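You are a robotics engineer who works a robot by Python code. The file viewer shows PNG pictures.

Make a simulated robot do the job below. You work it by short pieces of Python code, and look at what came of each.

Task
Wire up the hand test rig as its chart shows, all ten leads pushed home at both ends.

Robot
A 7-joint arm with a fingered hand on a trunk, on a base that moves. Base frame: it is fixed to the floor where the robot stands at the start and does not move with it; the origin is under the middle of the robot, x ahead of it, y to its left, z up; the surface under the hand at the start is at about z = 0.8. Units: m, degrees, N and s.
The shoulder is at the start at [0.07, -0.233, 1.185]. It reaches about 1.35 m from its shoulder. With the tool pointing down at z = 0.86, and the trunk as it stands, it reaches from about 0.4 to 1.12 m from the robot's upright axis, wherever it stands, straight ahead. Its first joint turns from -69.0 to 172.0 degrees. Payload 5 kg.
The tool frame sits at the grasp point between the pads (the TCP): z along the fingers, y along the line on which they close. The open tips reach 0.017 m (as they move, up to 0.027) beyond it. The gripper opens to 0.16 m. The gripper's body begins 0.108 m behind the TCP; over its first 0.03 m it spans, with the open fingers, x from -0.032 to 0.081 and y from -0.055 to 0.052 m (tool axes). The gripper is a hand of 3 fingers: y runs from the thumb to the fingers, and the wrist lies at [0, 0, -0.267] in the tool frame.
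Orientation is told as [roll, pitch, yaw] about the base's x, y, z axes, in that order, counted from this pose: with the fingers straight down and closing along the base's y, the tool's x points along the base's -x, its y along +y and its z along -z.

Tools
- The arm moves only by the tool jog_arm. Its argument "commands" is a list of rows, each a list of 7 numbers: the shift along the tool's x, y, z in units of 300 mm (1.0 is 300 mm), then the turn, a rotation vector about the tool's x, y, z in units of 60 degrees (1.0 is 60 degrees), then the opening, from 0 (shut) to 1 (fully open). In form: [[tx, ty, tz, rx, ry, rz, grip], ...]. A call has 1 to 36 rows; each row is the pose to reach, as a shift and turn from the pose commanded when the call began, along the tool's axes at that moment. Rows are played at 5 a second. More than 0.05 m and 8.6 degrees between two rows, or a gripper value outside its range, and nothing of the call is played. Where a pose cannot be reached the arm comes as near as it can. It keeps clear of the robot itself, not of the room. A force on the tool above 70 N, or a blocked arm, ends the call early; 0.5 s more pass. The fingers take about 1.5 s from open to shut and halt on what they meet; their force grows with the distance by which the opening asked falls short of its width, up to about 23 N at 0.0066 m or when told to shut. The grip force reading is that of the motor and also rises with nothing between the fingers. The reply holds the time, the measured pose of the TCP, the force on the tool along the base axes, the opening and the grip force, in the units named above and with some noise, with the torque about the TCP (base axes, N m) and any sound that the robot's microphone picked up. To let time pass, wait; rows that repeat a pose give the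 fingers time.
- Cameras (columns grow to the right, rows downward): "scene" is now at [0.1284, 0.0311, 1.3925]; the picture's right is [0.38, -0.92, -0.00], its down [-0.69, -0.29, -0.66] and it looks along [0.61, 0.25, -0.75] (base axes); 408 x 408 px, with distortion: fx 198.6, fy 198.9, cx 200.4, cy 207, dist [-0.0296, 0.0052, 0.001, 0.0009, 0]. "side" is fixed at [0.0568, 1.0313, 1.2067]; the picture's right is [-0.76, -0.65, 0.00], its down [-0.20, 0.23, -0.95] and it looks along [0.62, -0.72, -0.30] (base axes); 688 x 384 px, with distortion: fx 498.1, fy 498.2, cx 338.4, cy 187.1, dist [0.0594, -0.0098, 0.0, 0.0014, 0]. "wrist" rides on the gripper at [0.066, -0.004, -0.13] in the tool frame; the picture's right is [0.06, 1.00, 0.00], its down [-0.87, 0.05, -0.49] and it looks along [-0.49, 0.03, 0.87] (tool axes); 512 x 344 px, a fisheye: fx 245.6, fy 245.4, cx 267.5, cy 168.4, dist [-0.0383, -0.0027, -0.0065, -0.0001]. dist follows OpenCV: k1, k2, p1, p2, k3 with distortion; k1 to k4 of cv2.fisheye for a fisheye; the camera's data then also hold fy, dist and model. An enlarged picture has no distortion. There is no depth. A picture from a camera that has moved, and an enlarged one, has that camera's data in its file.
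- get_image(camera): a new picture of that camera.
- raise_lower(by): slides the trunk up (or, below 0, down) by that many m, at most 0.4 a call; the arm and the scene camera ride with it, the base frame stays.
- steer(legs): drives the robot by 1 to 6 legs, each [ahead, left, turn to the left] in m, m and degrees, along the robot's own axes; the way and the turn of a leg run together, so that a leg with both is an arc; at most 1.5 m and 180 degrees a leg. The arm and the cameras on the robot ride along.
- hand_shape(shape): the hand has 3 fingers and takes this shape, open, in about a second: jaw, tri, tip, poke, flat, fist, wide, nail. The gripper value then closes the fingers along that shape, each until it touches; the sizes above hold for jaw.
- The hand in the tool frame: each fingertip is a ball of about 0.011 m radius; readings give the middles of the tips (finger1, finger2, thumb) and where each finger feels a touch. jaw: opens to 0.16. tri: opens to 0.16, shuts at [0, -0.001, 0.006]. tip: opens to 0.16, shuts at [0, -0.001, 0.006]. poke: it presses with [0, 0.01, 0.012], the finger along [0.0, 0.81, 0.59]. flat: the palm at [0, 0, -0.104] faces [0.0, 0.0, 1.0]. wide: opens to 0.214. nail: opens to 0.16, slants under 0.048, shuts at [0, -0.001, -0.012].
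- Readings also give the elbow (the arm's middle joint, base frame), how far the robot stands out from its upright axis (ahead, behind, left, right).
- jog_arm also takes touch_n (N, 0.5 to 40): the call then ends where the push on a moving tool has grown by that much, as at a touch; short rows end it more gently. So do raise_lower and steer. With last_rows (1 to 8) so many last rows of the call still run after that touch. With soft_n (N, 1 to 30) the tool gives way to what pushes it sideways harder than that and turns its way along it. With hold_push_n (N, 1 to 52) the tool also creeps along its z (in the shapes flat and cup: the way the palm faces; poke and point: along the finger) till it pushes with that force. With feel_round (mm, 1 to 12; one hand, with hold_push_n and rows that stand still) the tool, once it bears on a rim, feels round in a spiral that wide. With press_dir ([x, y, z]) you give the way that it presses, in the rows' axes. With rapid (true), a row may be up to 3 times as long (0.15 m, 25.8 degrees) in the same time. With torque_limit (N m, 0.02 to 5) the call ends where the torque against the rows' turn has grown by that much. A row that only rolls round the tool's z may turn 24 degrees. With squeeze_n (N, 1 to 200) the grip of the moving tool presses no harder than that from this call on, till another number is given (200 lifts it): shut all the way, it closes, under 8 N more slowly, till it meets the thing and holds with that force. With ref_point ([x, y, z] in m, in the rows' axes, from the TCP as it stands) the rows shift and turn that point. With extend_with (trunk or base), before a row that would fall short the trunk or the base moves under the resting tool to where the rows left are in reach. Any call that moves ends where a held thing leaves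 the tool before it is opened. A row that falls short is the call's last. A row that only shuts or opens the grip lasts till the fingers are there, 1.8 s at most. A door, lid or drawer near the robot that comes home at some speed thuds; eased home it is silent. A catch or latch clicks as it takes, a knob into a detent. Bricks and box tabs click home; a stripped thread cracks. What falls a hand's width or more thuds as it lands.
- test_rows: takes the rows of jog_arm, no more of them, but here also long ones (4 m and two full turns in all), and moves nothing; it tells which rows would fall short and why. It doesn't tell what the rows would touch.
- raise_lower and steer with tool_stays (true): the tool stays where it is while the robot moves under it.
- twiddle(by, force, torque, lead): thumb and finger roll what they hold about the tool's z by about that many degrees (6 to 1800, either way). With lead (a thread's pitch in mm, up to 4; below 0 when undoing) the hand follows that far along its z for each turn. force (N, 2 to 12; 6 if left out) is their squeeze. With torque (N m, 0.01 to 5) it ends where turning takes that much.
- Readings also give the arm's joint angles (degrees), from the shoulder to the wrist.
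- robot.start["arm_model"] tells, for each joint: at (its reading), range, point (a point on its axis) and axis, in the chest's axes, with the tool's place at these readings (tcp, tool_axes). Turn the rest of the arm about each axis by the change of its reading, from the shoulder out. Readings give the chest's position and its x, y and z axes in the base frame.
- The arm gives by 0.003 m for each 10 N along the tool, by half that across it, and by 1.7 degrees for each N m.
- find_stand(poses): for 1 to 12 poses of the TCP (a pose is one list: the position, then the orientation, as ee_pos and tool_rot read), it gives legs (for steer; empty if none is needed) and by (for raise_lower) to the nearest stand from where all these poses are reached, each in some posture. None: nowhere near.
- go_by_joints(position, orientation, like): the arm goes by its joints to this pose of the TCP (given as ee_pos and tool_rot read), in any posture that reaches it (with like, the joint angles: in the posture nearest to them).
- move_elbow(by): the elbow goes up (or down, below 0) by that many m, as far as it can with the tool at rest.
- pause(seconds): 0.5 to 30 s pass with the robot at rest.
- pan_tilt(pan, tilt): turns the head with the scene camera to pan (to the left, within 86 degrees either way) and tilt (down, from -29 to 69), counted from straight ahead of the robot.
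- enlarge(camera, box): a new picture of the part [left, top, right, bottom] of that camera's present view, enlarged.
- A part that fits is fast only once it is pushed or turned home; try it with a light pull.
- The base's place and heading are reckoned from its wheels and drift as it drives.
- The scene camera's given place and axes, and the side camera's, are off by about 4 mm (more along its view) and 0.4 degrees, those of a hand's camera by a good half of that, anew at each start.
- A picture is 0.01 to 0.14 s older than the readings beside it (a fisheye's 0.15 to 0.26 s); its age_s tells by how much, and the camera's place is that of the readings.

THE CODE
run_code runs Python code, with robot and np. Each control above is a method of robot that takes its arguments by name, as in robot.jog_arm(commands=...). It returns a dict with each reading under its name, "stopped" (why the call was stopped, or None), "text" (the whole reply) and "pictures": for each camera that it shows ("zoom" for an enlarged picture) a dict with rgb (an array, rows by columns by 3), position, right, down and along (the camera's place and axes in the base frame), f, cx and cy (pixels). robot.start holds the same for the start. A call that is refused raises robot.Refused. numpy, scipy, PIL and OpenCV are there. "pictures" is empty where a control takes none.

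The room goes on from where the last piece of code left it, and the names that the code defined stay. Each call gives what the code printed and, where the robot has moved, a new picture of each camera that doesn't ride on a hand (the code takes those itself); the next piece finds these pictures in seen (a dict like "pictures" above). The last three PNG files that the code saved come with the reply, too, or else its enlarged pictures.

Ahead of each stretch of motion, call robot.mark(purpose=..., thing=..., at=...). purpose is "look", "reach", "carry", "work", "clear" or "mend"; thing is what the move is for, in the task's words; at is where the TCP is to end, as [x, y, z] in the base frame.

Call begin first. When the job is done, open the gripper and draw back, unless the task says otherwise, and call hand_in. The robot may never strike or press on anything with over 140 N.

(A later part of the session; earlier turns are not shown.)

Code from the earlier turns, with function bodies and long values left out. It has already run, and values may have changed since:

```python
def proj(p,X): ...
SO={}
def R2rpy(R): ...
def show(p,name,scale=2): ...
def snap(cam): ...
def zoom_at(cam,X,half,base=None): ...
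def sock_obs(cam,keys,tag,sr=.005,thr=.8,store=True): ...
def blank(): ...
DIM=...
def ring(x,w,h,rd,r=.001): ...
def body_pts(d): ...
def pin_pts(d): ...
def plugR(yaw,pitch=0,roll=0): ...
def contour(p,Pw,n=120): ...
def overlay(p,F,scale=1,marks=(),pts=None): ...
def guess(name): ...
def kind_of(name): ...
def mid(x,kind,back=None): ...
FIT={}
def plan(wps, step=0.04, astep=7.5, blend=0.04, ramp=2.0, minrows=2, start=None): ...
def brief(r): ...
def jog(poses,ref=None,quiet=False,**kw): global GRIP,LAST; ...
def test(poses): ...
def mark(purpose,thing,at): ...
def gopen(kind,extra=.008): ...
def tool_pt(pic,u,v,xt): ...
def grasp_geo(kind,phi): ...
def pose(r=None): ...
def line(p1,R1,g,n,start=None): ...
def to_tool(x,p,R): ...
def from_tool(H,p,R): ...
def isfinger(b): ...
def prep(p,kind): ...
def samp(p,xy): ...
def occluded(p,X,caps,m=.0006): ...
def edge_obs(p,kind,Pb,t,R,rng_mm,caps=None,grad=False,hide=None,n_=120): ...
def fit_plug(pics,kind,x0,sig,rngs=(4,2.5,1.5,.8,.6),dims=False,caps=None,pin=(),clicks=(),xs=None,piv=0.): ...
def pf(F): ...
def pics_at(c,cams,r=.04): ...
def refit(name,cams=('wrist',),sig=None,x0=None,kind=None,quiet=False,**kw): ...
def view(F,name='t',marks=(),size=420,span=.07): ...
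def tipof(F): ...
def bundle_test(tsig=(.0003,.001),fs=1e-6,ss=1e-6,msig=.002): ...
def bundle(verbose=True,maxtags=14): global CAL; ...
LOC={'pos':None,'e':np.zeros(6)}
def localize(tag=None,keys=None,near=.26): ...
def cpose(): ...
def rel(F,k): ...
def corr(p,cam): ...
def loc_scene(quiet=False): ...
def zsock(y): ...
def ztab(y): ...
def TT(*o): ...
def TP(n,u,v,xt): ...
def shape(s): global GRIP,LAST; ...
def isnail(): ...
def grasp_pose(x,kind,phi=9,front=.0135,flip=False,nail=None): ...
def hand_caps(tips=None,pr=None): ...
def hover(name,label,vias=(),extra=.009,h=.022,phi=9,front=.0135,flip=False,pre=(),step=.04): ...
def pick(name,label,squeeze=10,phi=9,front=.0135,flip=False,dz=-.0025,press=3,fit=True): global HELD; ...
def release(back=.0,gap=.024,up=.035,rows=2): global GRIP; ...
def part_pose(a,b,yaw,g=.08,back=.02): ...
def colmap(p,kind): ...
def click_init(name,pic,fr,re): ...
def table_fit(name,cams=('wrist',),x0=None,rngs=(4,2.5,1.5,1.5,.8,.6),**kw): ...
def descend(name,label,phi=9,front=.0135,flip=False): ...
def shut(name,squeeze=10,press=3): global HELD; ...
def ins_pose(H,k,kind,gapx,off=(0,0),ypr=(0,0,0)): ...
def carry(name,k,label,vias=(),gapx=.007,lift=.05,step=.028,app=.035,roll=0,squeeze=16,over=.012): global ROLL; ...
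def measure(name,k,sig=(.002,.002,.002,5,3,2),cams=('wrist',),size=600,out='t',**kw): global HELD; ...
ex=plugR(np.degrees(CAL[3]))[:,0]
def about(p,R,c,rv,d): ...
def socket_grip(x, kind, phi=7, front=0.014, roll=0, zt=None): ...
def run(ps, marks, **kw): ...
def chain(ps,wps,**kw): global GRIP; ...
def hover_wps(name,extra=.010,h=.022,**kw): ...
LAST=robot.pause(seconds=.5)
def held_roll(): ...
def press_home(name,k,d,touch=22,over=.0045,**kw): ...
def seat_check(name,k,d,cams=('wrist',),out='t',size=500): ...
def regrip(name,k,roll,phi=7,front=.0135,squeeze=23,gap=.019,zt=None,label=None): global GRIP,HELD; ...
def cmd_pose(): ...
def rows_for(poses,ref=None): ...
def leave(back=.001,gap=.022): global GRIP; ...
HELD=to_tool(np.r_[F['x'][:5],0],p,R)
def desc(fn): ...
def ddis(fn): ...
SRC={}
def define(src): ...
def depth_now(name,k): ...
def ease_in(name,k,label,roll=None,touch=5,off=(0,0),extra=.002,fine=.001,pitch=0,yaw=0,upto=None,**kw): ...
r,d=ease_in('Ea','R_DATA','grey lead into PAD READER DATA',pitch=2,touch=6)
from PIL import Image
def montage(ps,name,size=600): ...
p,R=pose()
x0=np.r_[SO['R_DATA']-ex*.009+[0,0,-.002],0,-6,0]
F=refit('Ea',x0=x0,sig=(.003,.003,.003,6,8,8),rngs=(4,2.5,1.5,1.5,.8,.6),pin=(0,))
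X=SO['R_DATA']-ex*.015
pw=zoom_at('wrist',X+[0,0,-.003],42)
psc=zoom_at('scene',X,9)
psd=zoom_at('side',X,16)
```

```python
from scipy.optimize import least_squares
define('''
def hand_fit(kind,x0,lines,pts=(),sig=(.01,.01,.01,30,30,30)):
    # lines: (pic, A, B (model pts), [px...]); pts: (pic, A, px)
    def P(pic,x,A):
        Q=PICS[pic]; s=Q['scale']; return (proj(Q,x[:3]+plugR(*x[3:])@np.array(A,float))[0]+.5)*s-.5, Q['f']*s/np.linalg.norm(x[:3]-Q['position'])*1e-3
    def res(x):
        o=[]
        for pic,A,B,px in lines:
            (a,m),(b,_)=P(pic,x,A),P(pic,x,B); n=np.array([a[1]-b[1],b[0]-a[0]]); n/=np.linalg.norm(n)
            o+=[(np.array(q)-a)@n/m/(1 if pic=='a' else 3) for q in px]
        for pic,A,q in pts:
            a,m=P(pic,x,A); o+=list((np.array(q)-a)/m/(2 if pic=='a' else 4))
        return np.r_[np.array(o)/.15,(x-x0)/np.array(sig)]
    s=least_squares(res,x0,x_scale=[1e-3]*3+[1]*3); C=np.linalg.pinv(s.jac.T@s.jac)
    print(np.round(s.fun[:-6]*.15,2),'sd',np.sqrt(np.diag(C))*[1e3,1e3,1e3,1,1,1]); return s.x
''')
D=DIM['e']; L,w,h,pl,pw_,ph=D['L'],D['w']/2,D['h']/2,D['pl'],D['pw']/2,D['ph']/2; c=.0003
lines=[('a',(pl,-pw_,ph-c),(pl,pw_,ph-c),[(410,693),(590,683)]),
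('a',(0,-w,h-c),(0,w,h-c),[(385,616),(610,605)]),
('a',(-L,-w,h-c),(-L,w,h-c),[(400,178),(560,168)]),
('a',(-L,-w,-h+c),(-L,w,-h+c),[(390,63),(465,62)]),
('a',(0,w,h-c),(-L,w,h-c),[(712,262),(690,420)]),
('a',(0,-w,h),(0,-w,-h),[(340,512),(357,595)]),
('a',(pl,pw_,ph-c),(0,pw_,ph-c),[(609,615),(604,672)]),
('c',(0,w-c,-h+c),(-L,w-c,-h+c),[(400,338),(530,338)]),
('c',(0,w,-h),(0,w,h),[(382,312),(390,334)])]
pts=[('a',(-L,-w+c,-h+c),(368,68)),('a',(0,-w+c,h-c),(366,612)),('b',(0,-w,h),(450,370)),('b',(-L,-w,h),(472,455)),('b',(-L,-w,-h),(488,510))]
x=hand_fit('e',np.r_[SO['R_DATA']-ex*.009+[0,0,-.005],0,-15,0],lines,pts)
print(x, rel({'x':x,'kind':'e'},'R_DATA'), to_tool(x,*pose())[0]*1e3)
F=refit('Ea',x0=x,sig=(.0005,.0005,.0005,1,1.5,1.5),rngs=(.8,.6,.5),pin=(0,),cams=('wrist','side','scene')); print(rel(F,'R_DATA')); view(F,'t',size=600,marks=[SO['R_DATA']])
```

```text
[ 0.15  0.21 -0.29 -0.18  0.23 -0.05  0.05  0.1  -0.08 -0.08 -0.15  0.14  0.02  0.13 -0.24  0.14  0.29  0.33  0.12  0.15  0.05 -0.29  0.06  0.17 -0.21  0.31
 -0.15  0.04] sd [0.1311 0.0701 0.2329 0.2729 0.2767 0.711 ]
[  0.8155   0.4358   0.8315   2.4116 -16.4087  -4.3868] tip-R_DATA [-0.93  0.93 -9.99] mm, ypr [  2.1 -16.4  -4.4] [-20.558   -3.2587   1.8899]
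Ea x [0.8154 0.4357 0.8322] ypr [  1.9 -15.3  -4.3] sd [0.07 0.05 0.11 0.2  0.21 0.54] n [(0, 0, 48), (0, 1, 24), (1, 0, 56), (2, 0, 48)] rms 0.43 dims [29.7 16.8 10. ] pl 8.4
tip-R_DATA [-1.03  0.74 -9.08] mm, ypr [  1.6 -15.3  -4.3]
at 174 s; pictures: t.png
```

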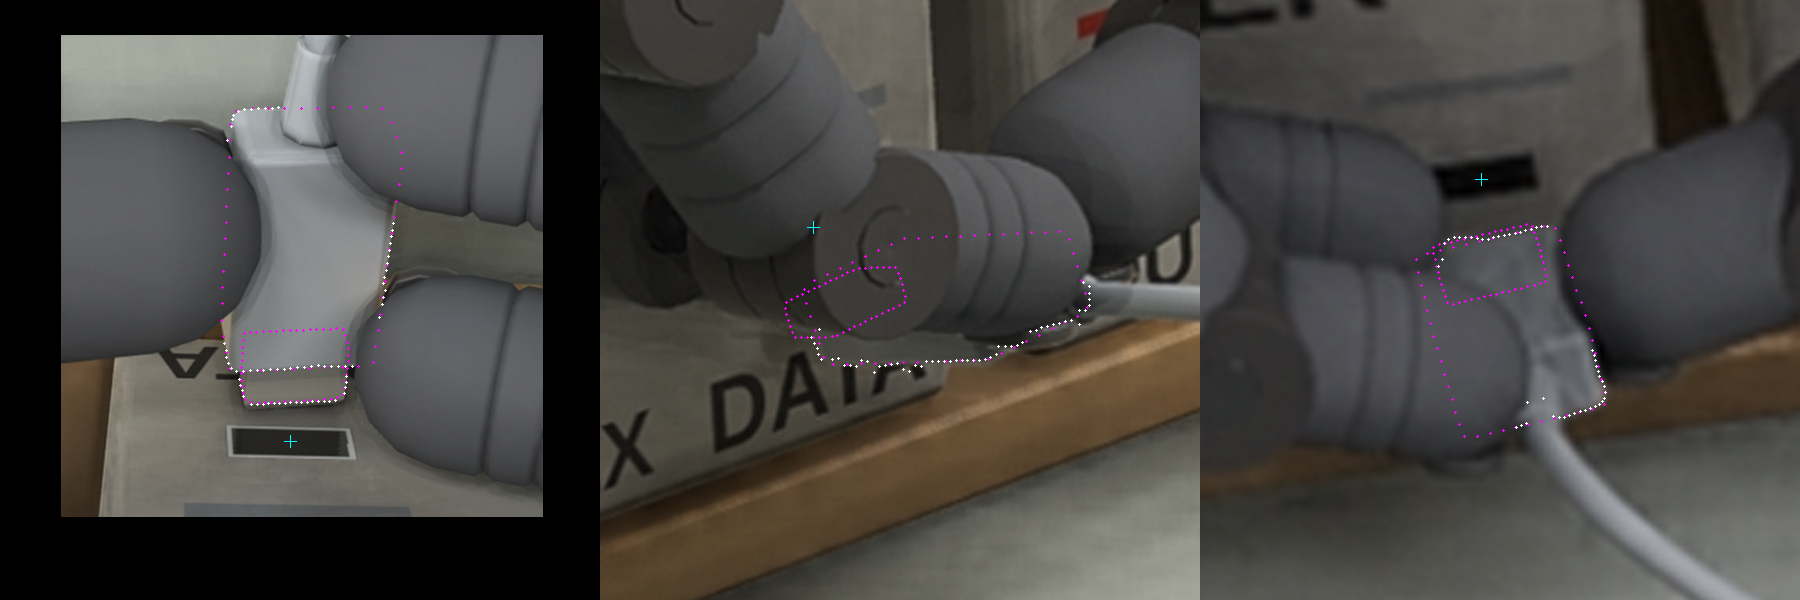

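```python
xm=(x+F['x'])/2; HELD=to_tool(xm,*pose()); p,R=pose()
pi,Ri=ins_pose(HELD,'R_DATA','e',.003)
print(pi,R2rpy(Ri))
mark('mend','grey lead into PAD READER DATA',pi)
pm,Rm=ins_pose(HELD,'R_DATA','e',.006,off=(0,-.004),ypr=(1,-8,-2))
ps=[(p-ex*.002,R,0),(p-ex*.005,R,0)]
ps+=line(pm,Rm,0,2,start=ps[-1][:2]); ps+=line(pi,Ri,0,3,start=ps[-1][:2]); ps+=[ps[-1]]*2
r=jog(ps)
F=measure('Ea','R_DATA',sig=(.001,.001,.001,3,3,3),cams=('wrist','side','scene'))
```

```text
[0.7926 0.4382 0.8379] [ 9.9418 -9.0958  0.0027]
  ee_pos: [0.7916, 0.4389, 0.8397] | tool_rot: [10.1, -8.7, -0.2] | ft_force: [0.2, -0.3, -0.9] | mean force: [-0.32, 0.08, 0.17] | torque: [-0.04, 0.04, 0.01] | finger_gap: 0.007 | grasp_force: 5.8 | fingertips: [[0.0151, 0.0094, -0.0117], [-0.015, 0.0155, -0.012], [0.0008, -0.0176, -0.0132]] | touch: [[0.0095, 0.0035, -0.0029], [-0.0128, 0.0073, -0.0027], [0.0007, -0.009, -0.0042]] | joint angles: [105.7, 29.8, -114.9, 105.6, -58.2, 2.4, 75.1] | joints allow a turn about the tool's z of: [100.0, -260.0]
loc ['IX', 'D_BUS'] [0.3 0.1 1.5] [-0.   -0.06  0.04] res 0.02
Ea x [0.8127 0.4351 0.8408] ypr [-0.3  2.  -1.7] sd [0.14 0.06 0.16 0.2  0.27 0.73] n [(0, 0, 52), (0, 1, 25), (1, 0, 10), (2, 0, 43)] rms 0.74 dims [29.7 16.8 10. ] pl 8.4
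tip-R_DATA [-3.48 -0.22  2.01] mm, ypr [-0.6  2.  -1.7] in tool [-20.7347  -3.3734   1.5924]
at 176 s; pictures: scene, side, t.png
```

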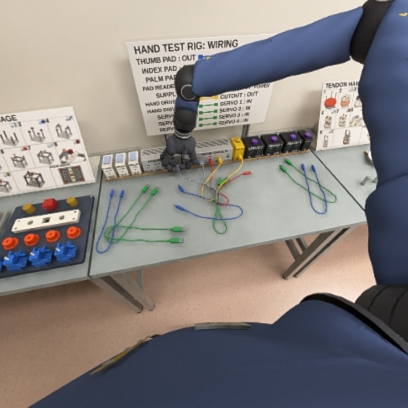

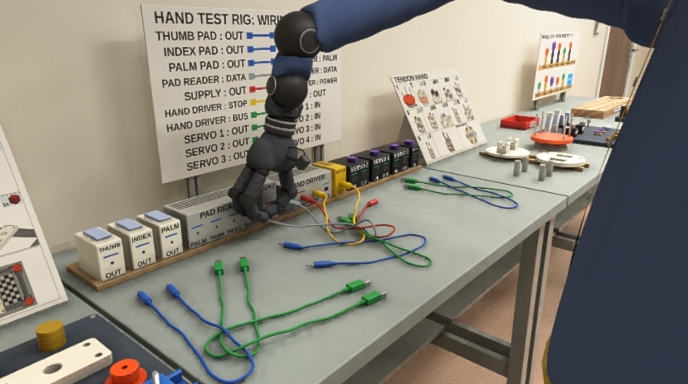

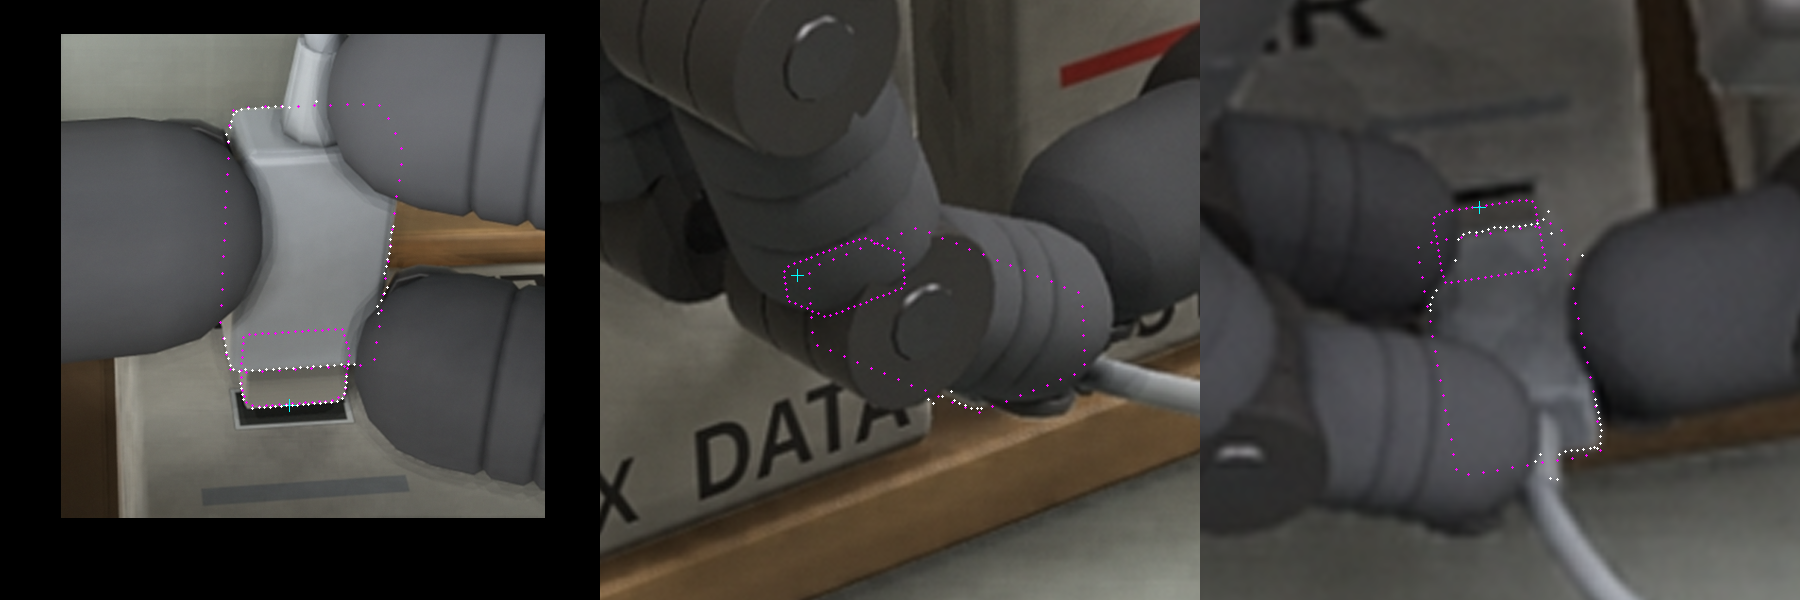

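```python
ddis('pose'); ddis('corr'); ddis('cmd_pose'); ddis('rows_for'); ddis('localize'); ddis('measure')
print(LOC); print(pose()[0], LAST['ee_pos'])
X=SO['R_DATA']-ex*.005
pw=zoom_at('wrist',X,24); show(pw,'a',1000/np.shape(pw['rgb'])[1])
print(proj(pw,SO['R_DATA'])*1000/512)
```

```text
pose : r pop_jump_if_not_none:to L1 cpose call:0 return_value: np .array|self r 'ee_pos' [] float call:2 rpy2R r 'tool_rot' [] call:1 build_tuple:2 return_value:
corr : dict p call:1 =>q np .array|self p 'position' [] call:1 np .array|self p 'right' [] p 'down' [] p 'along' [] build_list:3 call:1 .T build_tuple:2 =>raw cam_corr cam build_list:1 raw list_extend:1 call_intrinsic_1:INTRINSIC_LIST_TO_TUPLE call_function_ex:0 unpack_sequence:2 store_fast_store_fast:pos, R LOC LS ('wrist', 'scene') build_const_key_map:2 .get|self cam call:1 =>L L pop_jump_if_none:to L3 L 'pos' [] pop_jump_if_none:to L3 np .abs|self raw 0 [] L 'pos' [] op- call:1 .max|self call:0 cam 'wrist' compare_op:bool(==) pop_jump_if_false:to L1 0.0006 jump_forward:to L2 5e-05 compare_op:bool(<) pop_jump_if_false:to L3 load_fast_load_fast:pos, L 'e' [] None 3 binary_slice: op+ L 'pos' [] raw 0 [] op- op+ =>pos Rot .from_rotvec|self L 'e' [] 3 None binary_slice: call:1 .as_matrix|self call:0 R op@ =>R load_fast_load_fast:raw, q 'raw' store_subscr: load_fast_load_fast:pos, q 'position' store_subscr: R .T unpack_sequence:3 q 'right' store_subscr: q 'down' store_subscr: q 'along' store_subscr: load_fast_load_fast:cam, q 'cam' store_subscr: q return_value:
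cmd_pose : pose call:0 unpack_sequence:2 store_fast_store_fast:p, R np .array|self LAST .get|self 'mean force' call:1 copy:1 to_bool: pop_jump_if_true:to L1 pop_top: LAST 'ft_force' [] call:1 =>f np .where|self np .abs|self f call:1 2 compare_op:> f 0 call:3 =>f load_fast_load_fast:p, f build_list:0 (0.00026, 0.0002, 0.0003) list_extend:1 op* op- R build_tuple:2 return_value:
rows_for : ref pop_jump_if_not_none:to L1 cmd_pose call:0 jump_forward:to L2 ref unpack_sequence:2 store_fast_store_fast:p0, Ra poses get_iter: load_fast_and_clear:p load_fast_and_clear:R load_fast_and_clear:g swap:4 build_list:0 swap:2 get_iter: for_iter:to L4 unpack_sequence:3 store_fast_store_fast:p, R =>g build_list:0 map float Ra .T load_fast_load_fast:p, p0 op- op@ 0.3 op/ call:2 list_extend:1 map float np .degrees|self Rot .from_matrix|self Ra .T R op@ call:1 .as_rotvec|self call:0 call:1 60 op/ call:2 list_extend:1 float np .clip|self g 0 1 call:3 call:1 list_append:1 list_append:2 jump_backward:to L3 end_for: pop_top: swap:4 =>g =>R =>p return_value: swap:2 pop_top: swap:4 =>g =>R =>p reraise:0
localize : None LOC 'pos' store_subscr: snap 'wrist' call:1 =>b len OBS call:1 =>n0 tag pop_jump_if_not_none:to L7 NT 0 copy:2 copy:2 [] 1 op+= swap:3 swap:2 store_subscr: 'q%d' NT 0 [] op% =>tag hand_caps call:0 =>caps keys copy:1 to_bool: pop_jump_if_true:to L6 pop_top: SO get_iter: load_fast_and_clear:k swap:2 build_list:0 swap:2 get_iter: for_iter:to L5 store_fast_load_fast:k, k PLUGGED contains_op:1 pop_jump_if_true:to L2 jump_backward:to L1 abs SO k [] 1 [] b 'position' [] 1 [] op- call:1 near compare_op:bool(<) pop_jump_if_true:to L3 jump_backward:to L1 occluded b SO k [] caps 0.004 call:4 to_bool: pop_jump_if_false:to L4 jump_backward:to L1 k list_append:2 jump_backward:to L1 end_for: pop_top: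 swap:2 =>k =>keys sock_obs 'wrist' load_fast_load_fast:keys, tag 0.006 0.85 ('sr', 'thr') call_kw:5 pop_top: OBS get_iter: load_fast_and_clear:o swap:2 build_list:0 swap:2 get_iter: for_iter:to L11 store_fast_load_fast:o, o 'cam' [] 'wrist' compare_op:bool(==) pop_jump_if_true:to L9 jump_backward:to L8 o 'tag' [] tag compare_op:bool(==) pop_jump_if_true:to L10 jump_backward:to L8 o list_append:2 jump_backward:to L8 end_for: pop_top: swap:2 =>o =>O O to_bool: pop_jump_if_true:to L12 print 'no sockets seen' call:1 pop_top: return_const:None (False,) O build_tuple:1 <code object res at 0x56165be0 make_function: set_function_attribute:closure set_function_attribute:defaults =>res least_squares res np .zeros|self 6 call:1 'soft_l1' 2 0.001 ('loss', 'f_scale', 'x_scale') call_kw:5 =>s LOC .update|self O 0 [] 'pos' [] s .x ('pos', 'e') call_kw:2 pop_top: print 'loc' O get_iter: load_fast_and_clear:o swap:2 build_list:0 swap:2 get_iter: for_iter:to L14 store_fast_load_fast:o, o 'k' [] list_append:2 jump_backward:to L13 end_for: pop_top: swap:2 =>o np .round|self s .x None 3 binary_slice: 1000.0 op* 1 call:2 np .round|self np .degrees|self s .x 3 None binary_slice: call:1 2 call:2 'res' np .round|self np .linalg .norm|self res s .x True call:2 1 ('axis',) call_kw:2 .max|self call:0 1000.0 op* 2 call:2 call:6 pop_top: return_const:None swap:2 pop_top: swap:2 =>k reraise:0 swap:2 pop_top: swap:2 =>o reraise:0 swap:2 pop_top: swap:2 =>o reraise:0
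measure : localize 0.3 ('near',) call_kw:1 pop_top: pose call:0 unpack_sequence:2 store_fast_store_fast:p, R kind_of name call:1 'e' compare_op:bool(==) pop_jump_if_false:to L1 kw .setdefault|self 'rngs' (2, 1.5, 1.5, 1, 0.8, 0.6) call:2 pop_top: refit load_fast_load_fast:name, cams build_tuple:2 from_tool HELD load_fast_load_fast:p, R call:3 list sig call:1 PIN kind_of name call:1 [] 0.017 ('x0', 'sig', 'pin', 'piv') build_const_key_map:4 kw dict_merge:1 call_function_ex:1 =>F to_tool F 'x' [] load_fast_load_fast:p, R call:3 store_global:HELD print rel load_fast_load_fast:F, k call:2 'in tool' HELD 0 [] 1000.0 op* call:3 pop_top: view load_fast_load_fast:F, out size SO k [] build_list:1 ('size', 'marks') call_kw:4 pop_top: F return_value:
{'pos': array([0.7066, 0.4113, 0.9547]), 'e': array([ 0.0003,  0.0001,  0.0015, -0.0001, -0.0011,  0.0007])}
[0.7918 0.4382 0.8398] [0.7916, 0.4389, 0.8397]
[[492.3744 567.0524]]
at 176 s; pictures: a.png
```

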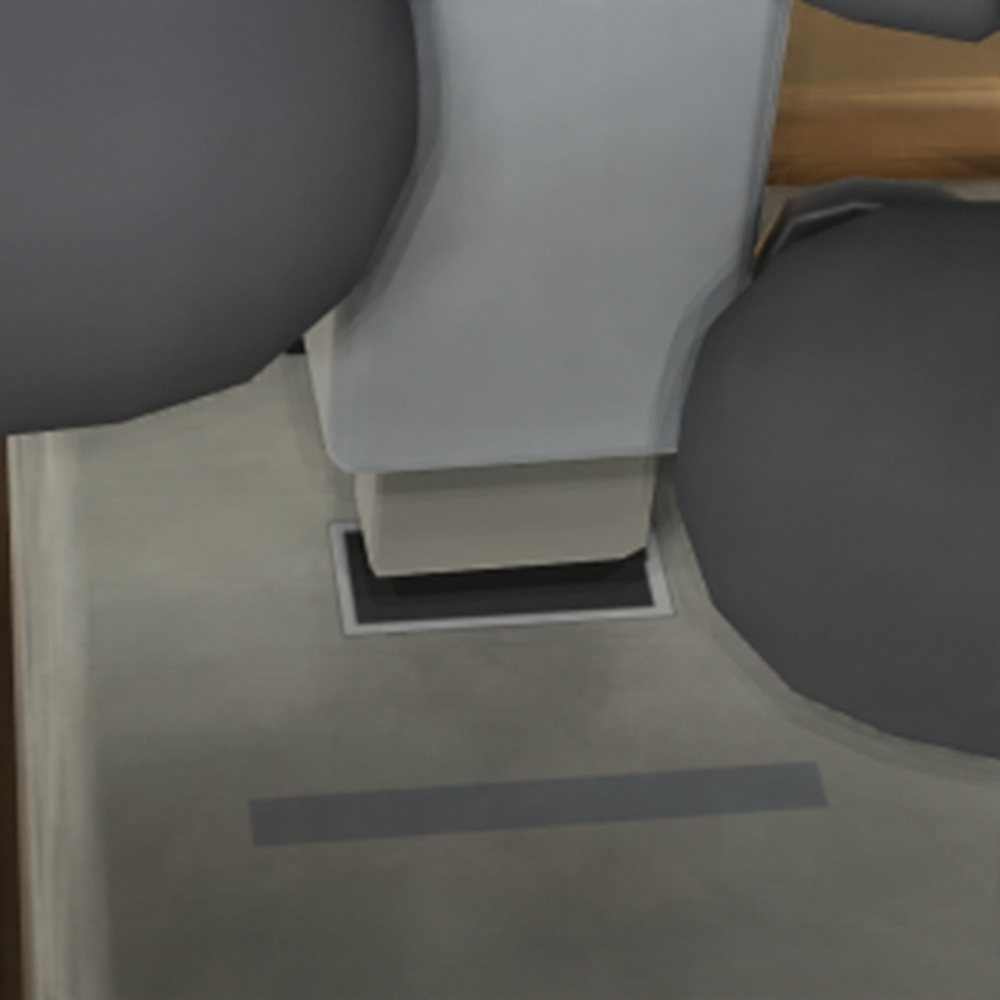

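```python
p,R=pose(); o=np.array([0,.0005,-.0015])
ps=[(p+o+ex*s,R,0) for s in (.001,.002,.003,.004,.005,.006,.007,.008,.009,.0095)]
mark('work','grey lead into PAD READER DATA',ps[-1][0])
r=jog(ps,touch_n=3)
d=depth_now('Ea','R_DATA'); print(d, pose()[0]-p)
localize(near=.3)
F=refit('Ea',x0=from_tool(HELD,*pose()),sig=(.001,.001,.001,2,2,2),rngs=(1.5,1,.8,.6),cams=('wrist',)); print(rel(F,'R_DATA'),to_tool(F['x'],*pose())[0]*1e3)
X=SO['R_DATA']-ex*.012
montage([zoom_at('wrist',X,40),zoom_at('scene',X,10)],'m',750)
```

```text
ee_pos: [0.7973, 0.4374, 0.8393] | tool_rot: [10.1, -8.8, -0.2] | ft_force: [0.5, -0.5, -1.0] | torque: [0.01, -0.03, 0.03] | finger_gap: 0.0061 | grasp_force: 7.9 | fingertips: [[0.0151, 0.0094, -0.0117], [-0.015, 0.0155, -0.012], [0.0008, -0.0176, -0.0132]] | touch: [[0.0077, 0.0042, -0.0017], [-0.0129, 0.008, -0.0017], [0.0006, -0.009, -0.0033]] | joint angles: [106.2, 29.4, -115.7, 105.0, -57.5, 2.9, 74.9] | joints allow a turn about the tool's z of: [100.0, -260.0] | stopped in row 7: the force on the tool changed by as much as was asked; the commanded pose now lies on the row's line, as far along as the tool got
0.002699071660638888 [ 0.0062 -0.0006 -0.0022]
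loc ['IX', 'PA', 'D_BUS'] [-0.6  0.2  1.3] [-0.   -0.02  0.1 ] res 0.05
Ea x [0.8184 0.4351 0.8384] ypr [-0.4  0.6 -0.8] sd [0.35 0.11 0.32 0.35 0.71 0.89] n [(0, 0, 50)] rms 0.13 dims [29.7 16.8 10. ] pl 8.4
tip-R_DATA [ 2.31 -0.25 -0.55] mm, ypr [-0.7  0.6 -0.8] [-20.7176  -3.3623   3.1575]
at 178 s; pictures: scene, side, m.png
```

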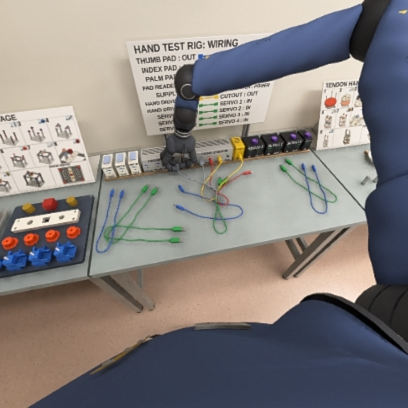

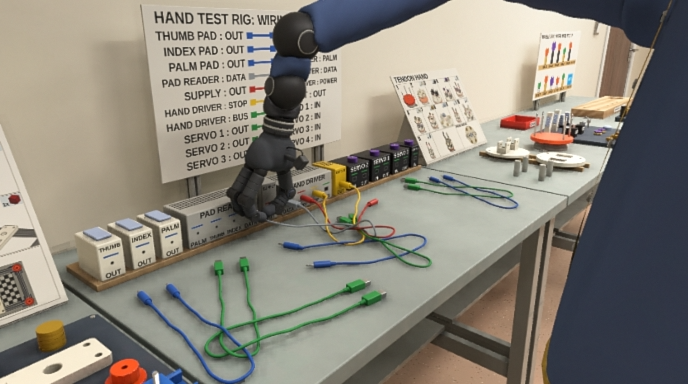

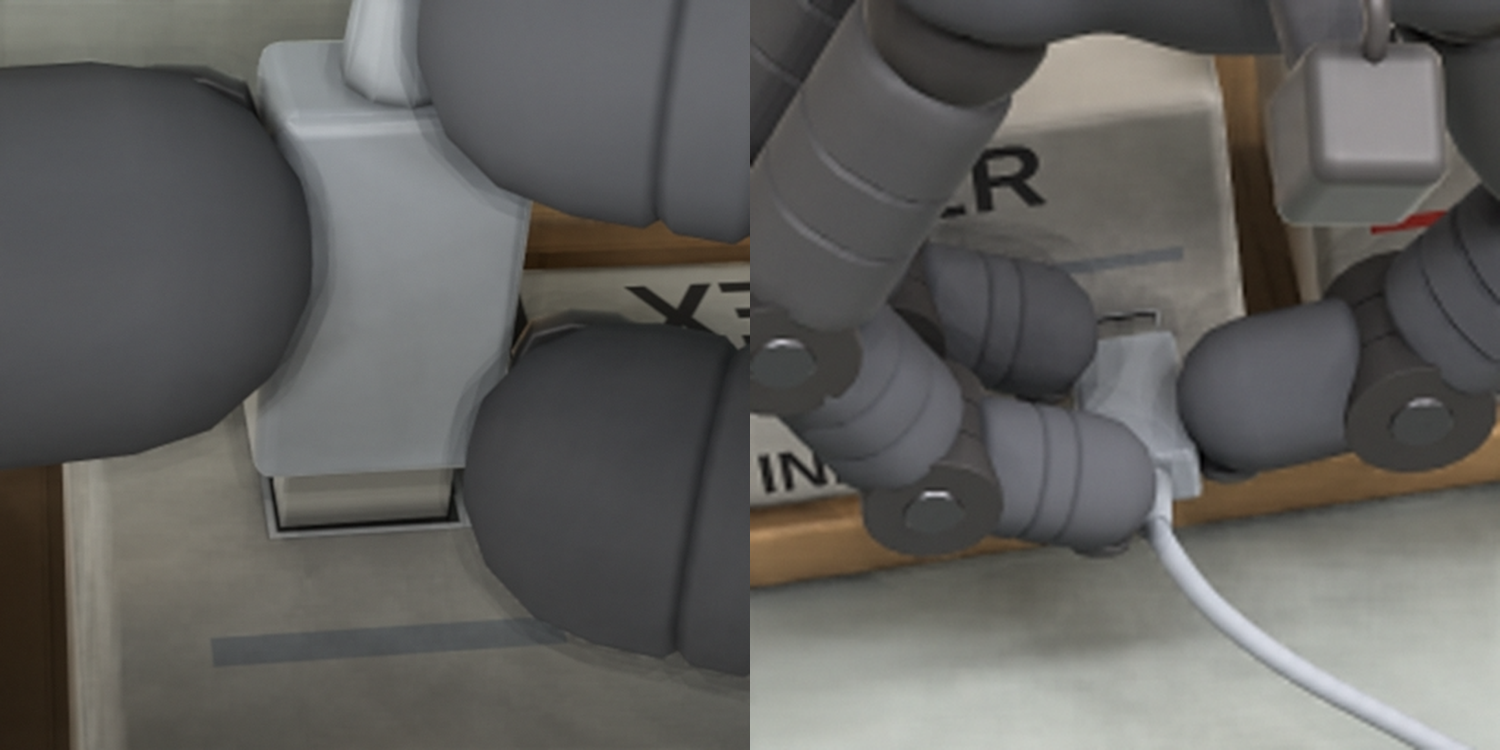

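```python
HELD=to_tool(F['x'],*pose())
p,R=pose()
ps=[(p+ex*s,R,0) for s in (.001,.002,.003,.004,.005,.006)]
r=jog(ps,touch_n=9)
print(pose()[0]-p)
localize(near=.3)
F=refit('Ea',x0=from_tool(HELD,*pose()),sig=(.002,.001,.001,2,2,2),rngs=(2.5,1.5,1,.8,.6),cams=('wrist',)); print(rel(F,'R_DATA'),to_tool(F['x'],*pose())[0]*1e3)
montage([zoom_at('wrist',X,40),zoom_at('scene',X,10)],'m',750)
```

```text
ee_pos: [0.7995, 0.4397, 0.8382] | tool_rot: [10.0, -8.7, -0.3] | ft_force: [-6.6, -1.3, 0.3] | torque: [0.01, 0.02, -0.02] | finger_gap: 0.0061 | grasp_force: 7.9 | fingertips: [[0.0149, 0.0098, -0.0128], [-0.015, 0.0155, -0.012], [0.0008, -0.0176, -0.0132]] | touch: [[0.0092, 0.0054, -0.0027], [-0.0101, 0.007, -0.002], [-0.002, -0.0093, -0.0032]] | joint angles: [106.0, 29.2, -115.6, 104.3, -57.6, 3.2, 74.5] | joints allow a turn about the tool's z of: [100.0, -250.0]
[ 0.0017 -0.0007 -0.0006]
loc ['IX', 'PA', 'D_BUS'] [ 0.5  0.7 -0.3] [ 0.08 -0.01  0.05] res 0.03
Ea x [0.8198 0.4353 0.8383] ypr [-0.3  3.  -0.2] sd [0.37 0.13 0.33 0.39 0.86 0.98] n [(0, 0, 48)] rms 0.19 dims [29.7 16.8 10. ] pl 8.4
tip-R_DATA [ 3.65 -0.01 -0.37] mm, ypr [-0.6  3.  -0.2] [-20.0043  -3.2528   2.3127]
at 179 s; pictures: scene, side, m.png
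```

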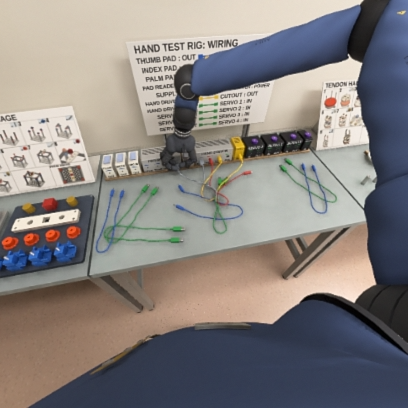

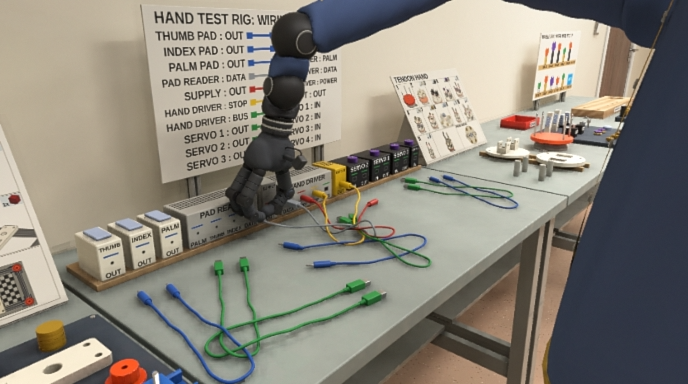

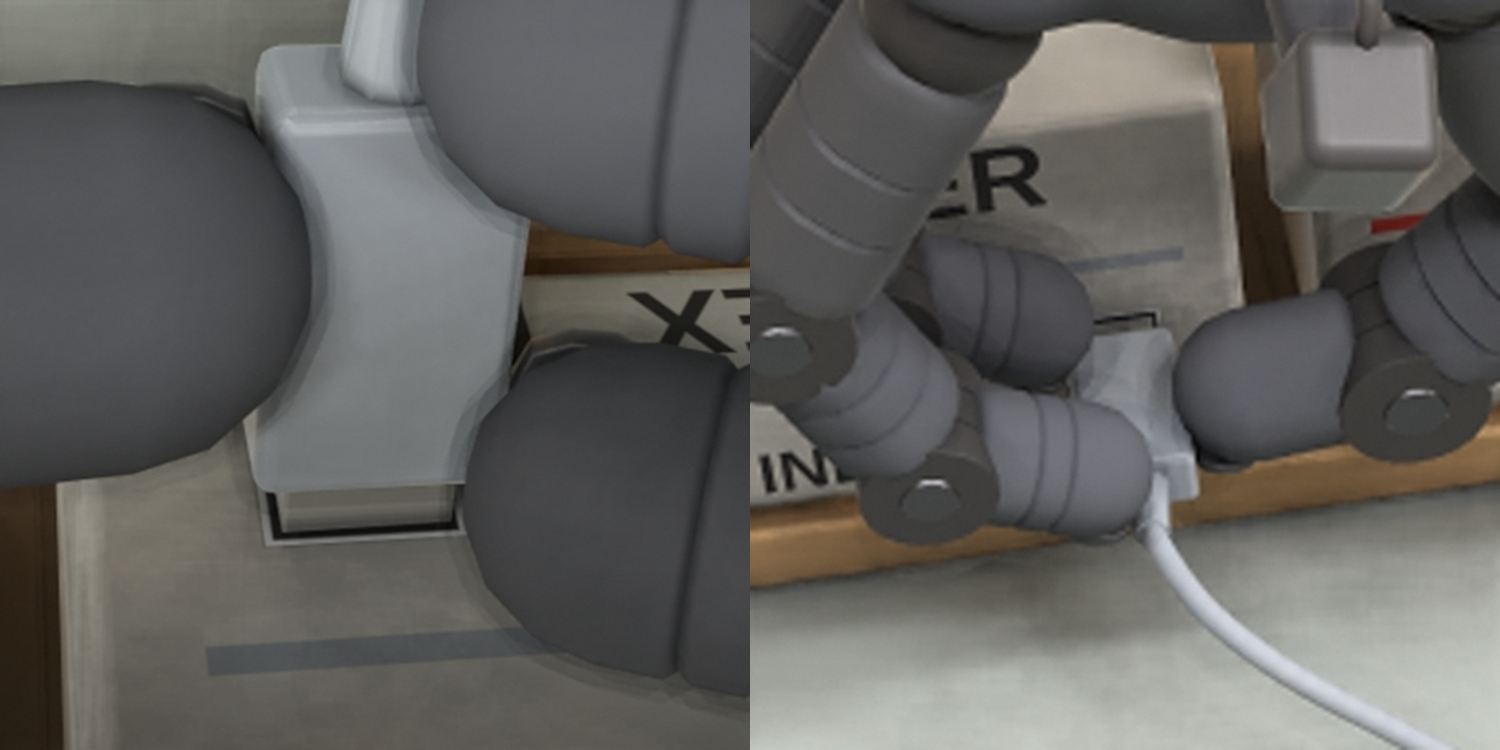

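```python
HELD=to_tool(F['x'],*pose())
p,R=cmd_pose(); p0=pose()[0]
ps=[(p+ex*s,R,0) for s in (0,.001,.002,.003,.003)]
r=jog(ps,squeeze_n=15)
print(pose()[0]-p0)
localize(near=.3)
F=refit('Ea',x0=from_tool(HELD,*pose()),sig=(.002,.001,.001,2,2,2),rngs=(2.5,1.5,1,.8,.6),cams=('wrist',)); print(rel(F,'R_DATA'),to_tool(F['x'],*pose())[0]*1e3)
montage([zoom_at('wrist',X,40),zoom_at('scene',X,10)],'m',750)
```

```text
ee_pos: [0.8014, 0.4396, 0.8394] | tool_rot: [10.1, -8.7, -0.2] | ft_force: [-12.3, 0.2, 2.0] | torque: [-0.02, -0.04, 0.02] | finger_gap: 0.004 | grasp_force: 14.6 | fingertips: [[0.0153, 0.009, -0.0108], [-0.0157, 0.0141, -0.0101], [0.0, -0.018, -0.0119]] | touch: [[0.0095, 0.0046, -0.002], [-0.0118, 0.0066, -0.002], [-0.0016, -0.0098, -0.0024]] | joint angles: [105.9, 29.1, -115.6, 103.9, -57.6, 3.5, 74.2] | joints allow a turn about the tool's z of: [100.0, -250.0]
[ 0.0029 -0.0002  0.001 ]
loc ['IX', 'PA', 'D_BUS'] [-0.1  0.2 -0.1] [-0.07  0.01  0.06] res 0.06
Ea x [0.8252 0.4356 0.8373] ypr [1.2 2.2 0.9] sd [0.42 0.13 0.39 0.35 0.9  0.93] n [(0, 0, 44)] rms 0.15 dims [29.7 16.8 10. ] pl 8.4
tip-R_DATA [ 9.03  0.48 -1.49] mm, ypr [0.9 2.2 0.9] [-22.3179  -3.3155   4.5778]
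at 181 s; pictures: scene, side, m.png
```

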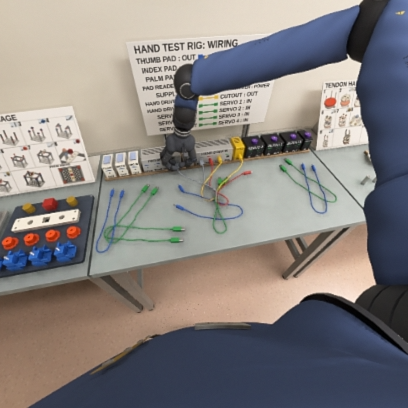

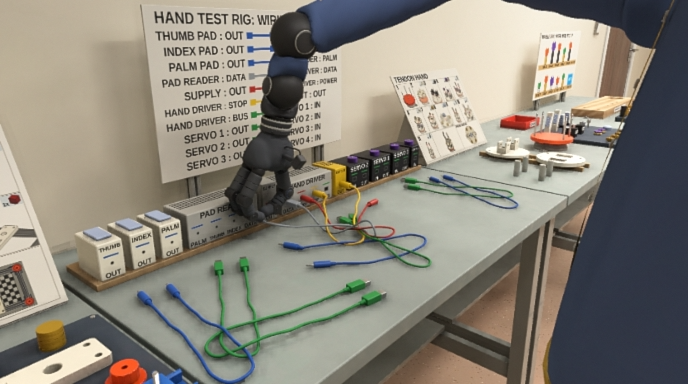

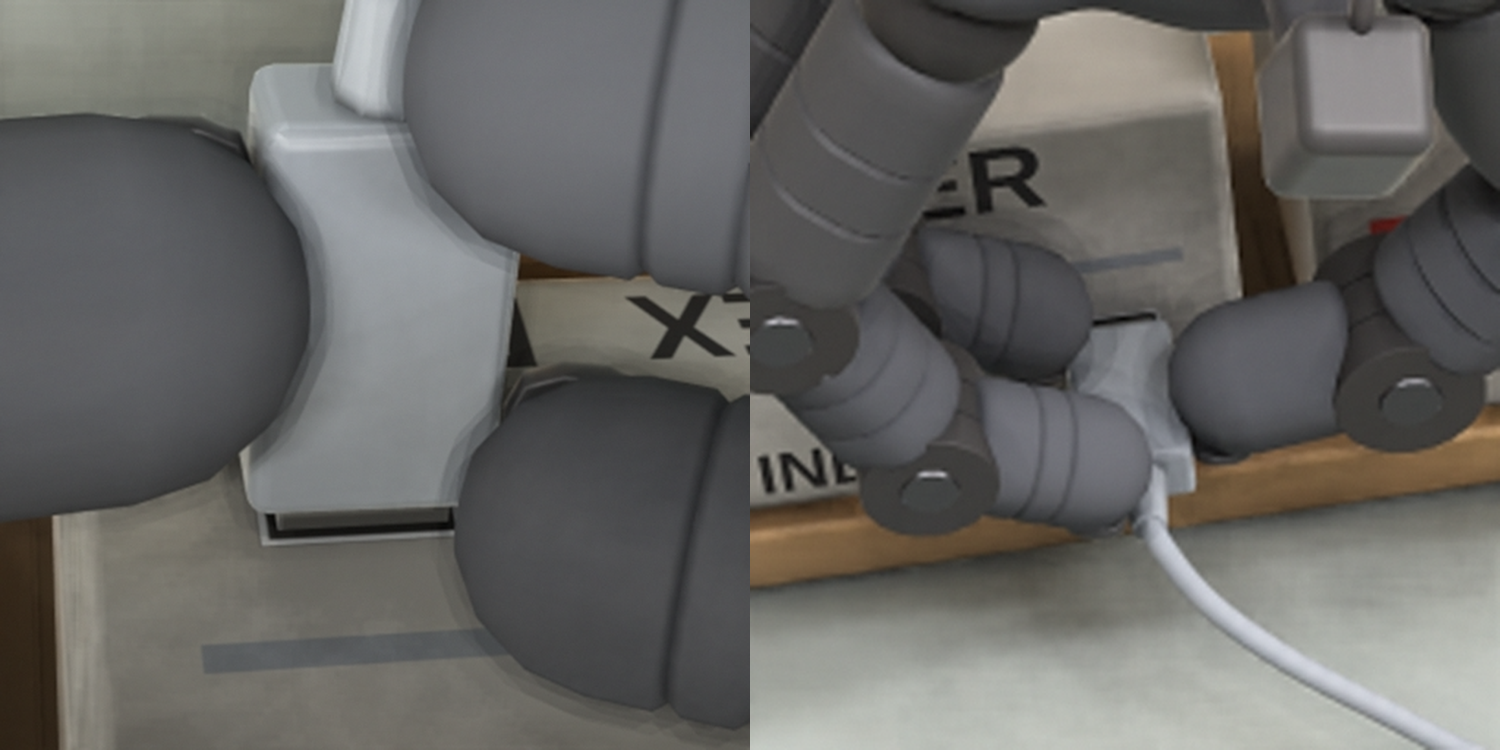

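```python
define('''
def seat(name,k,d0,cams=('wrist',),out='t',size=600,roll=0):
    kind=kind_of(name); localize(near=.3); pl=DIM[kind]['pl']
    x0=np.r_[SO[k]+ex*(d0-pl),np.degrees(CAL[3]),0,roll]
    F=refit(name,cams,x0=x0,sig=(.004,.0005,.0001,2,2,.1 if DIM[kind]['rd'] else 1.5),rngs=(2.5,2,1.5,1,.8,.6),quiet=True)
    d=(F['x'][:3]-SO[k])@ex+pl
    print(rel(F,k),'depth %.1f of %.1f'%(d*1e3,pl*1e3),'in tool',to_tool(F['x'],*pose())[0]*1e3,'rms',round(F['rms'],2)); view(F,out,size=size,marks=[SO[k]]); return d
''')
d=seat('Ea','R_DATA',.006)
d=seat('Ea','R_DATA',.006,cams=('wrist','scene'),out='u')
```

```text
loc ['IX', 'PA', 'D_BUS'] [-0.1  0.2 -0.1] [-0.06  0.01  0.06] res 0.06
tip-R_DATA [ 7.14  0.11 -0.25] mm, ypr [ 1.4 -1.2  2.7] depth 7.1 of 8.4 in tool [-20.6977  -3.4332   2.5208] rms 0.48
loc ['IX', 'PA', 'D_BUS'] [-0.1  0.2 -0.1] [-0.06  0.01  0.06] res 0.06
tip-R_DATA [ 7.4  -0.13  0.11] mm, ypr [0.5 1.5 1.5] depth 7.4 of 8.4 in tool [-20.9485  -3.5332   2.5786] rms 0.52
at 181 s; pictures: t.png, u.png
```

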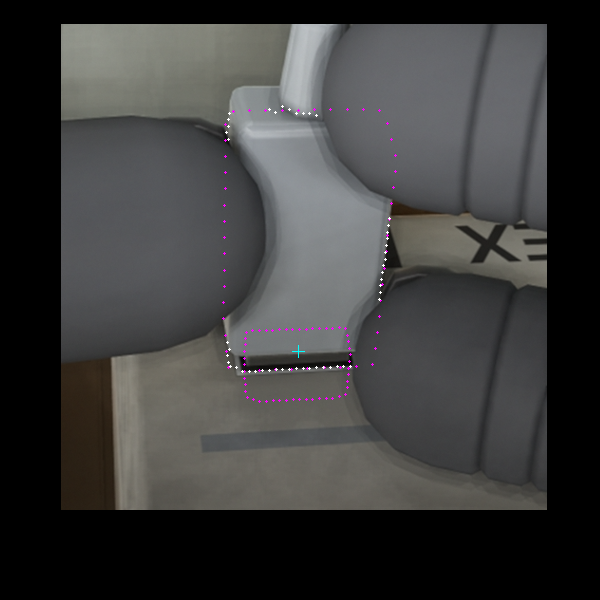

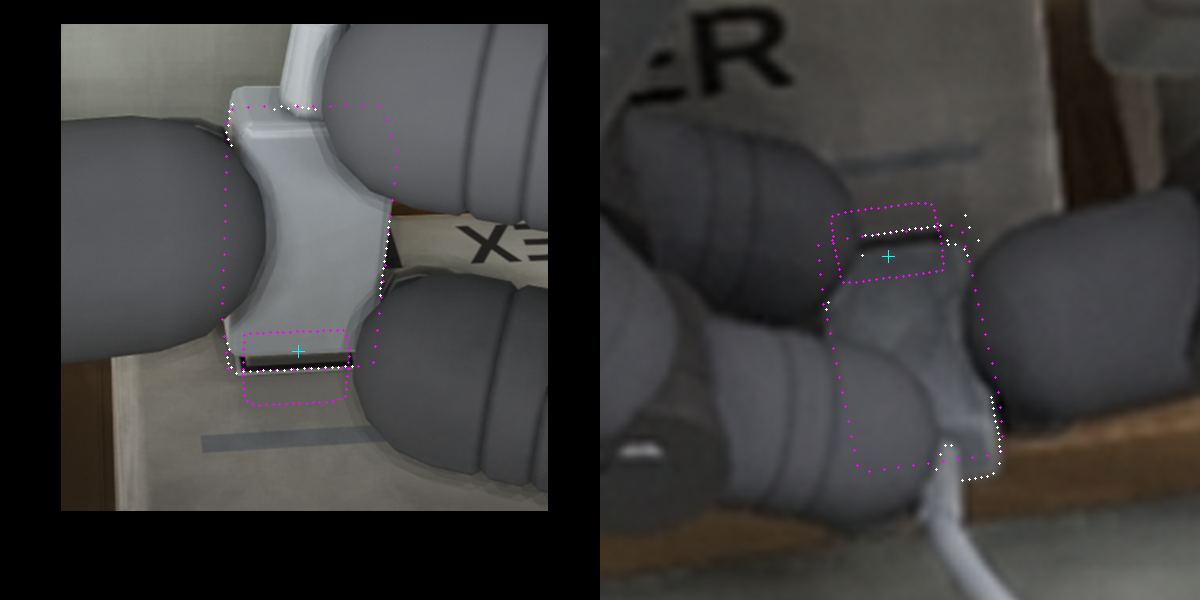

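```python
FIT['Ea']['x']=np.r_[SO['R_DATA']-ex*.0038,0,0,0]
d=regrip('Ea','R_DATA',0,phi=4,front=.0135,gap=.026,label='grey lead, second plug')
localize(near=.3)
montage([zoom_at('wrist',X,45),zoom_at('scene',X,11)],'m',750)
```

```text
ee_pos: [0.7949, 0.4375, 0.8266] | tool_rot: [-0.3, -0.3, 4.0] | ft_force: [1.0, -0.5, -0.2] | mean force: [-0.23, 0.29, 0.22] | torque: [0.01, 0.0, 0.03] | finger_gap: 0.0089 | grasp_force: 17.4 | fingertips: [[0.0148, 0.0091, -0.0129], [-0.0159, 0.0153, -0.0119], [0.0006, -0.0189, -0.0141]] | touch: [[0.0105, 0.0031, -0.0119], [-0.0155, 0.007, -0.0119], [0.0, -0.0107, -0.0135]] | joint angles: [106.6, 21.0, -117.9, 96.8, -66.9, 12.2, 70.8] | joints allow a turn about the tool's z of: [100.0, -250.0]
loc ['IX', 'PA', 'D_BUS'] [-0.5  0.6  0.1] [0.06 0.02 0.01] res 0.07
at 184 s; pictures: scene, side, m.png
```

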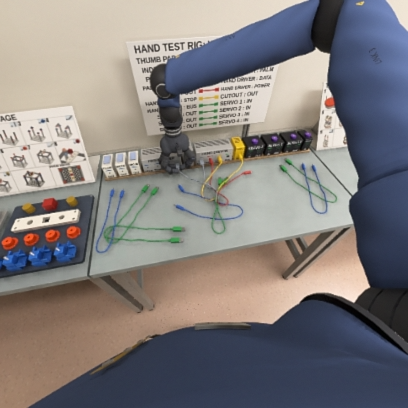

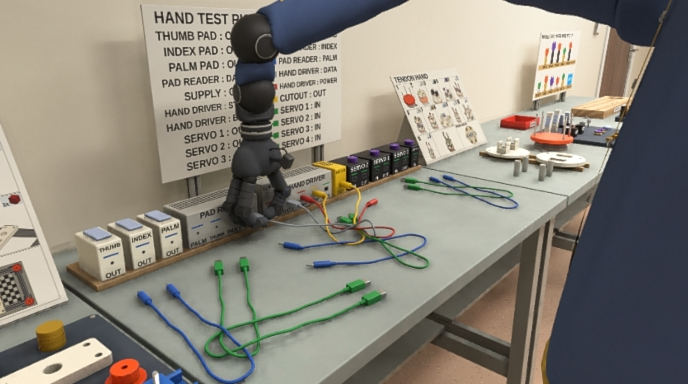

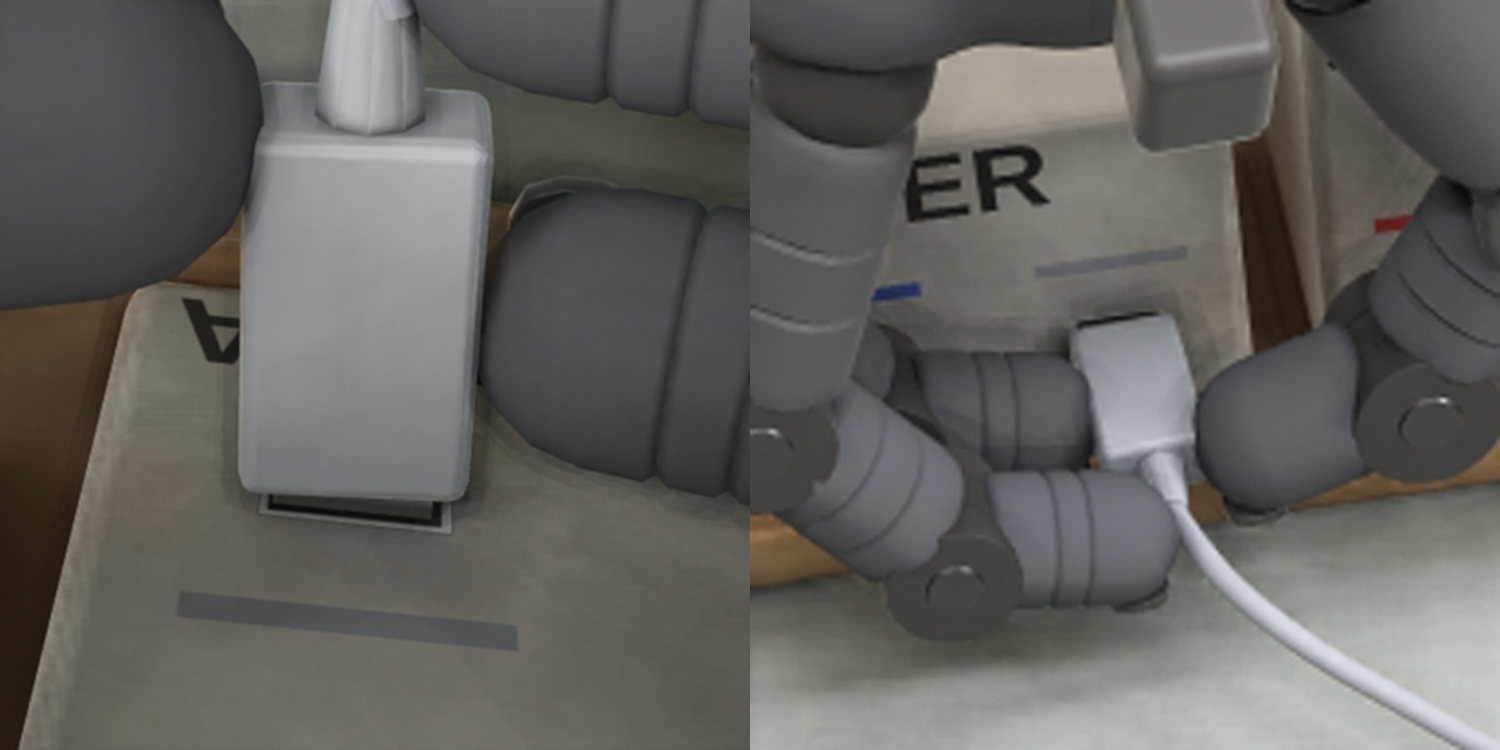

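```python
ok=press_home('Ea','R_DATA',d,touch=24,over=.006)
print(ok)
localize(near=.3)
montage([zoom_at('wrist',X,45),zoom_at('scene',X,11)],'m',750)
```

```text
ee_pos: [0.7977, 0.4374, 0.8258] | tool_rot: [-0.4, -0.4, 4.0] | ft_force: [-21.6, 0.6, 2.6] | torque: [0.03, -0.3, -0.09] | finger_gap: 0.0065 | grasp_force: 23.5 | fingertips: [[0.0148, 0.0089, -0.0116], [-0.0154, 0.0136, -0.0119], [0.0013, -0.0185, -0.0142]] | touch: [[0.0119, 0.0016, -0.0108], [-0.0144, 0.0067, -0.0123], [-0.0002, -0.0103, -0.0124]] | joint angles: [106.9, 20.6, -118.6, 96.1, -66.2, 12.6, 70.5] | joints allow a turn about the tool's z of: [100.0, -250.0] | heard: snap
True
loc ['IX', 'PA', 'D_BUS'] [-0.6  0.2  0.2] [0.04 0.02 0.03] res 0.07
at 185 s; pictures: scene, side, m.png
```

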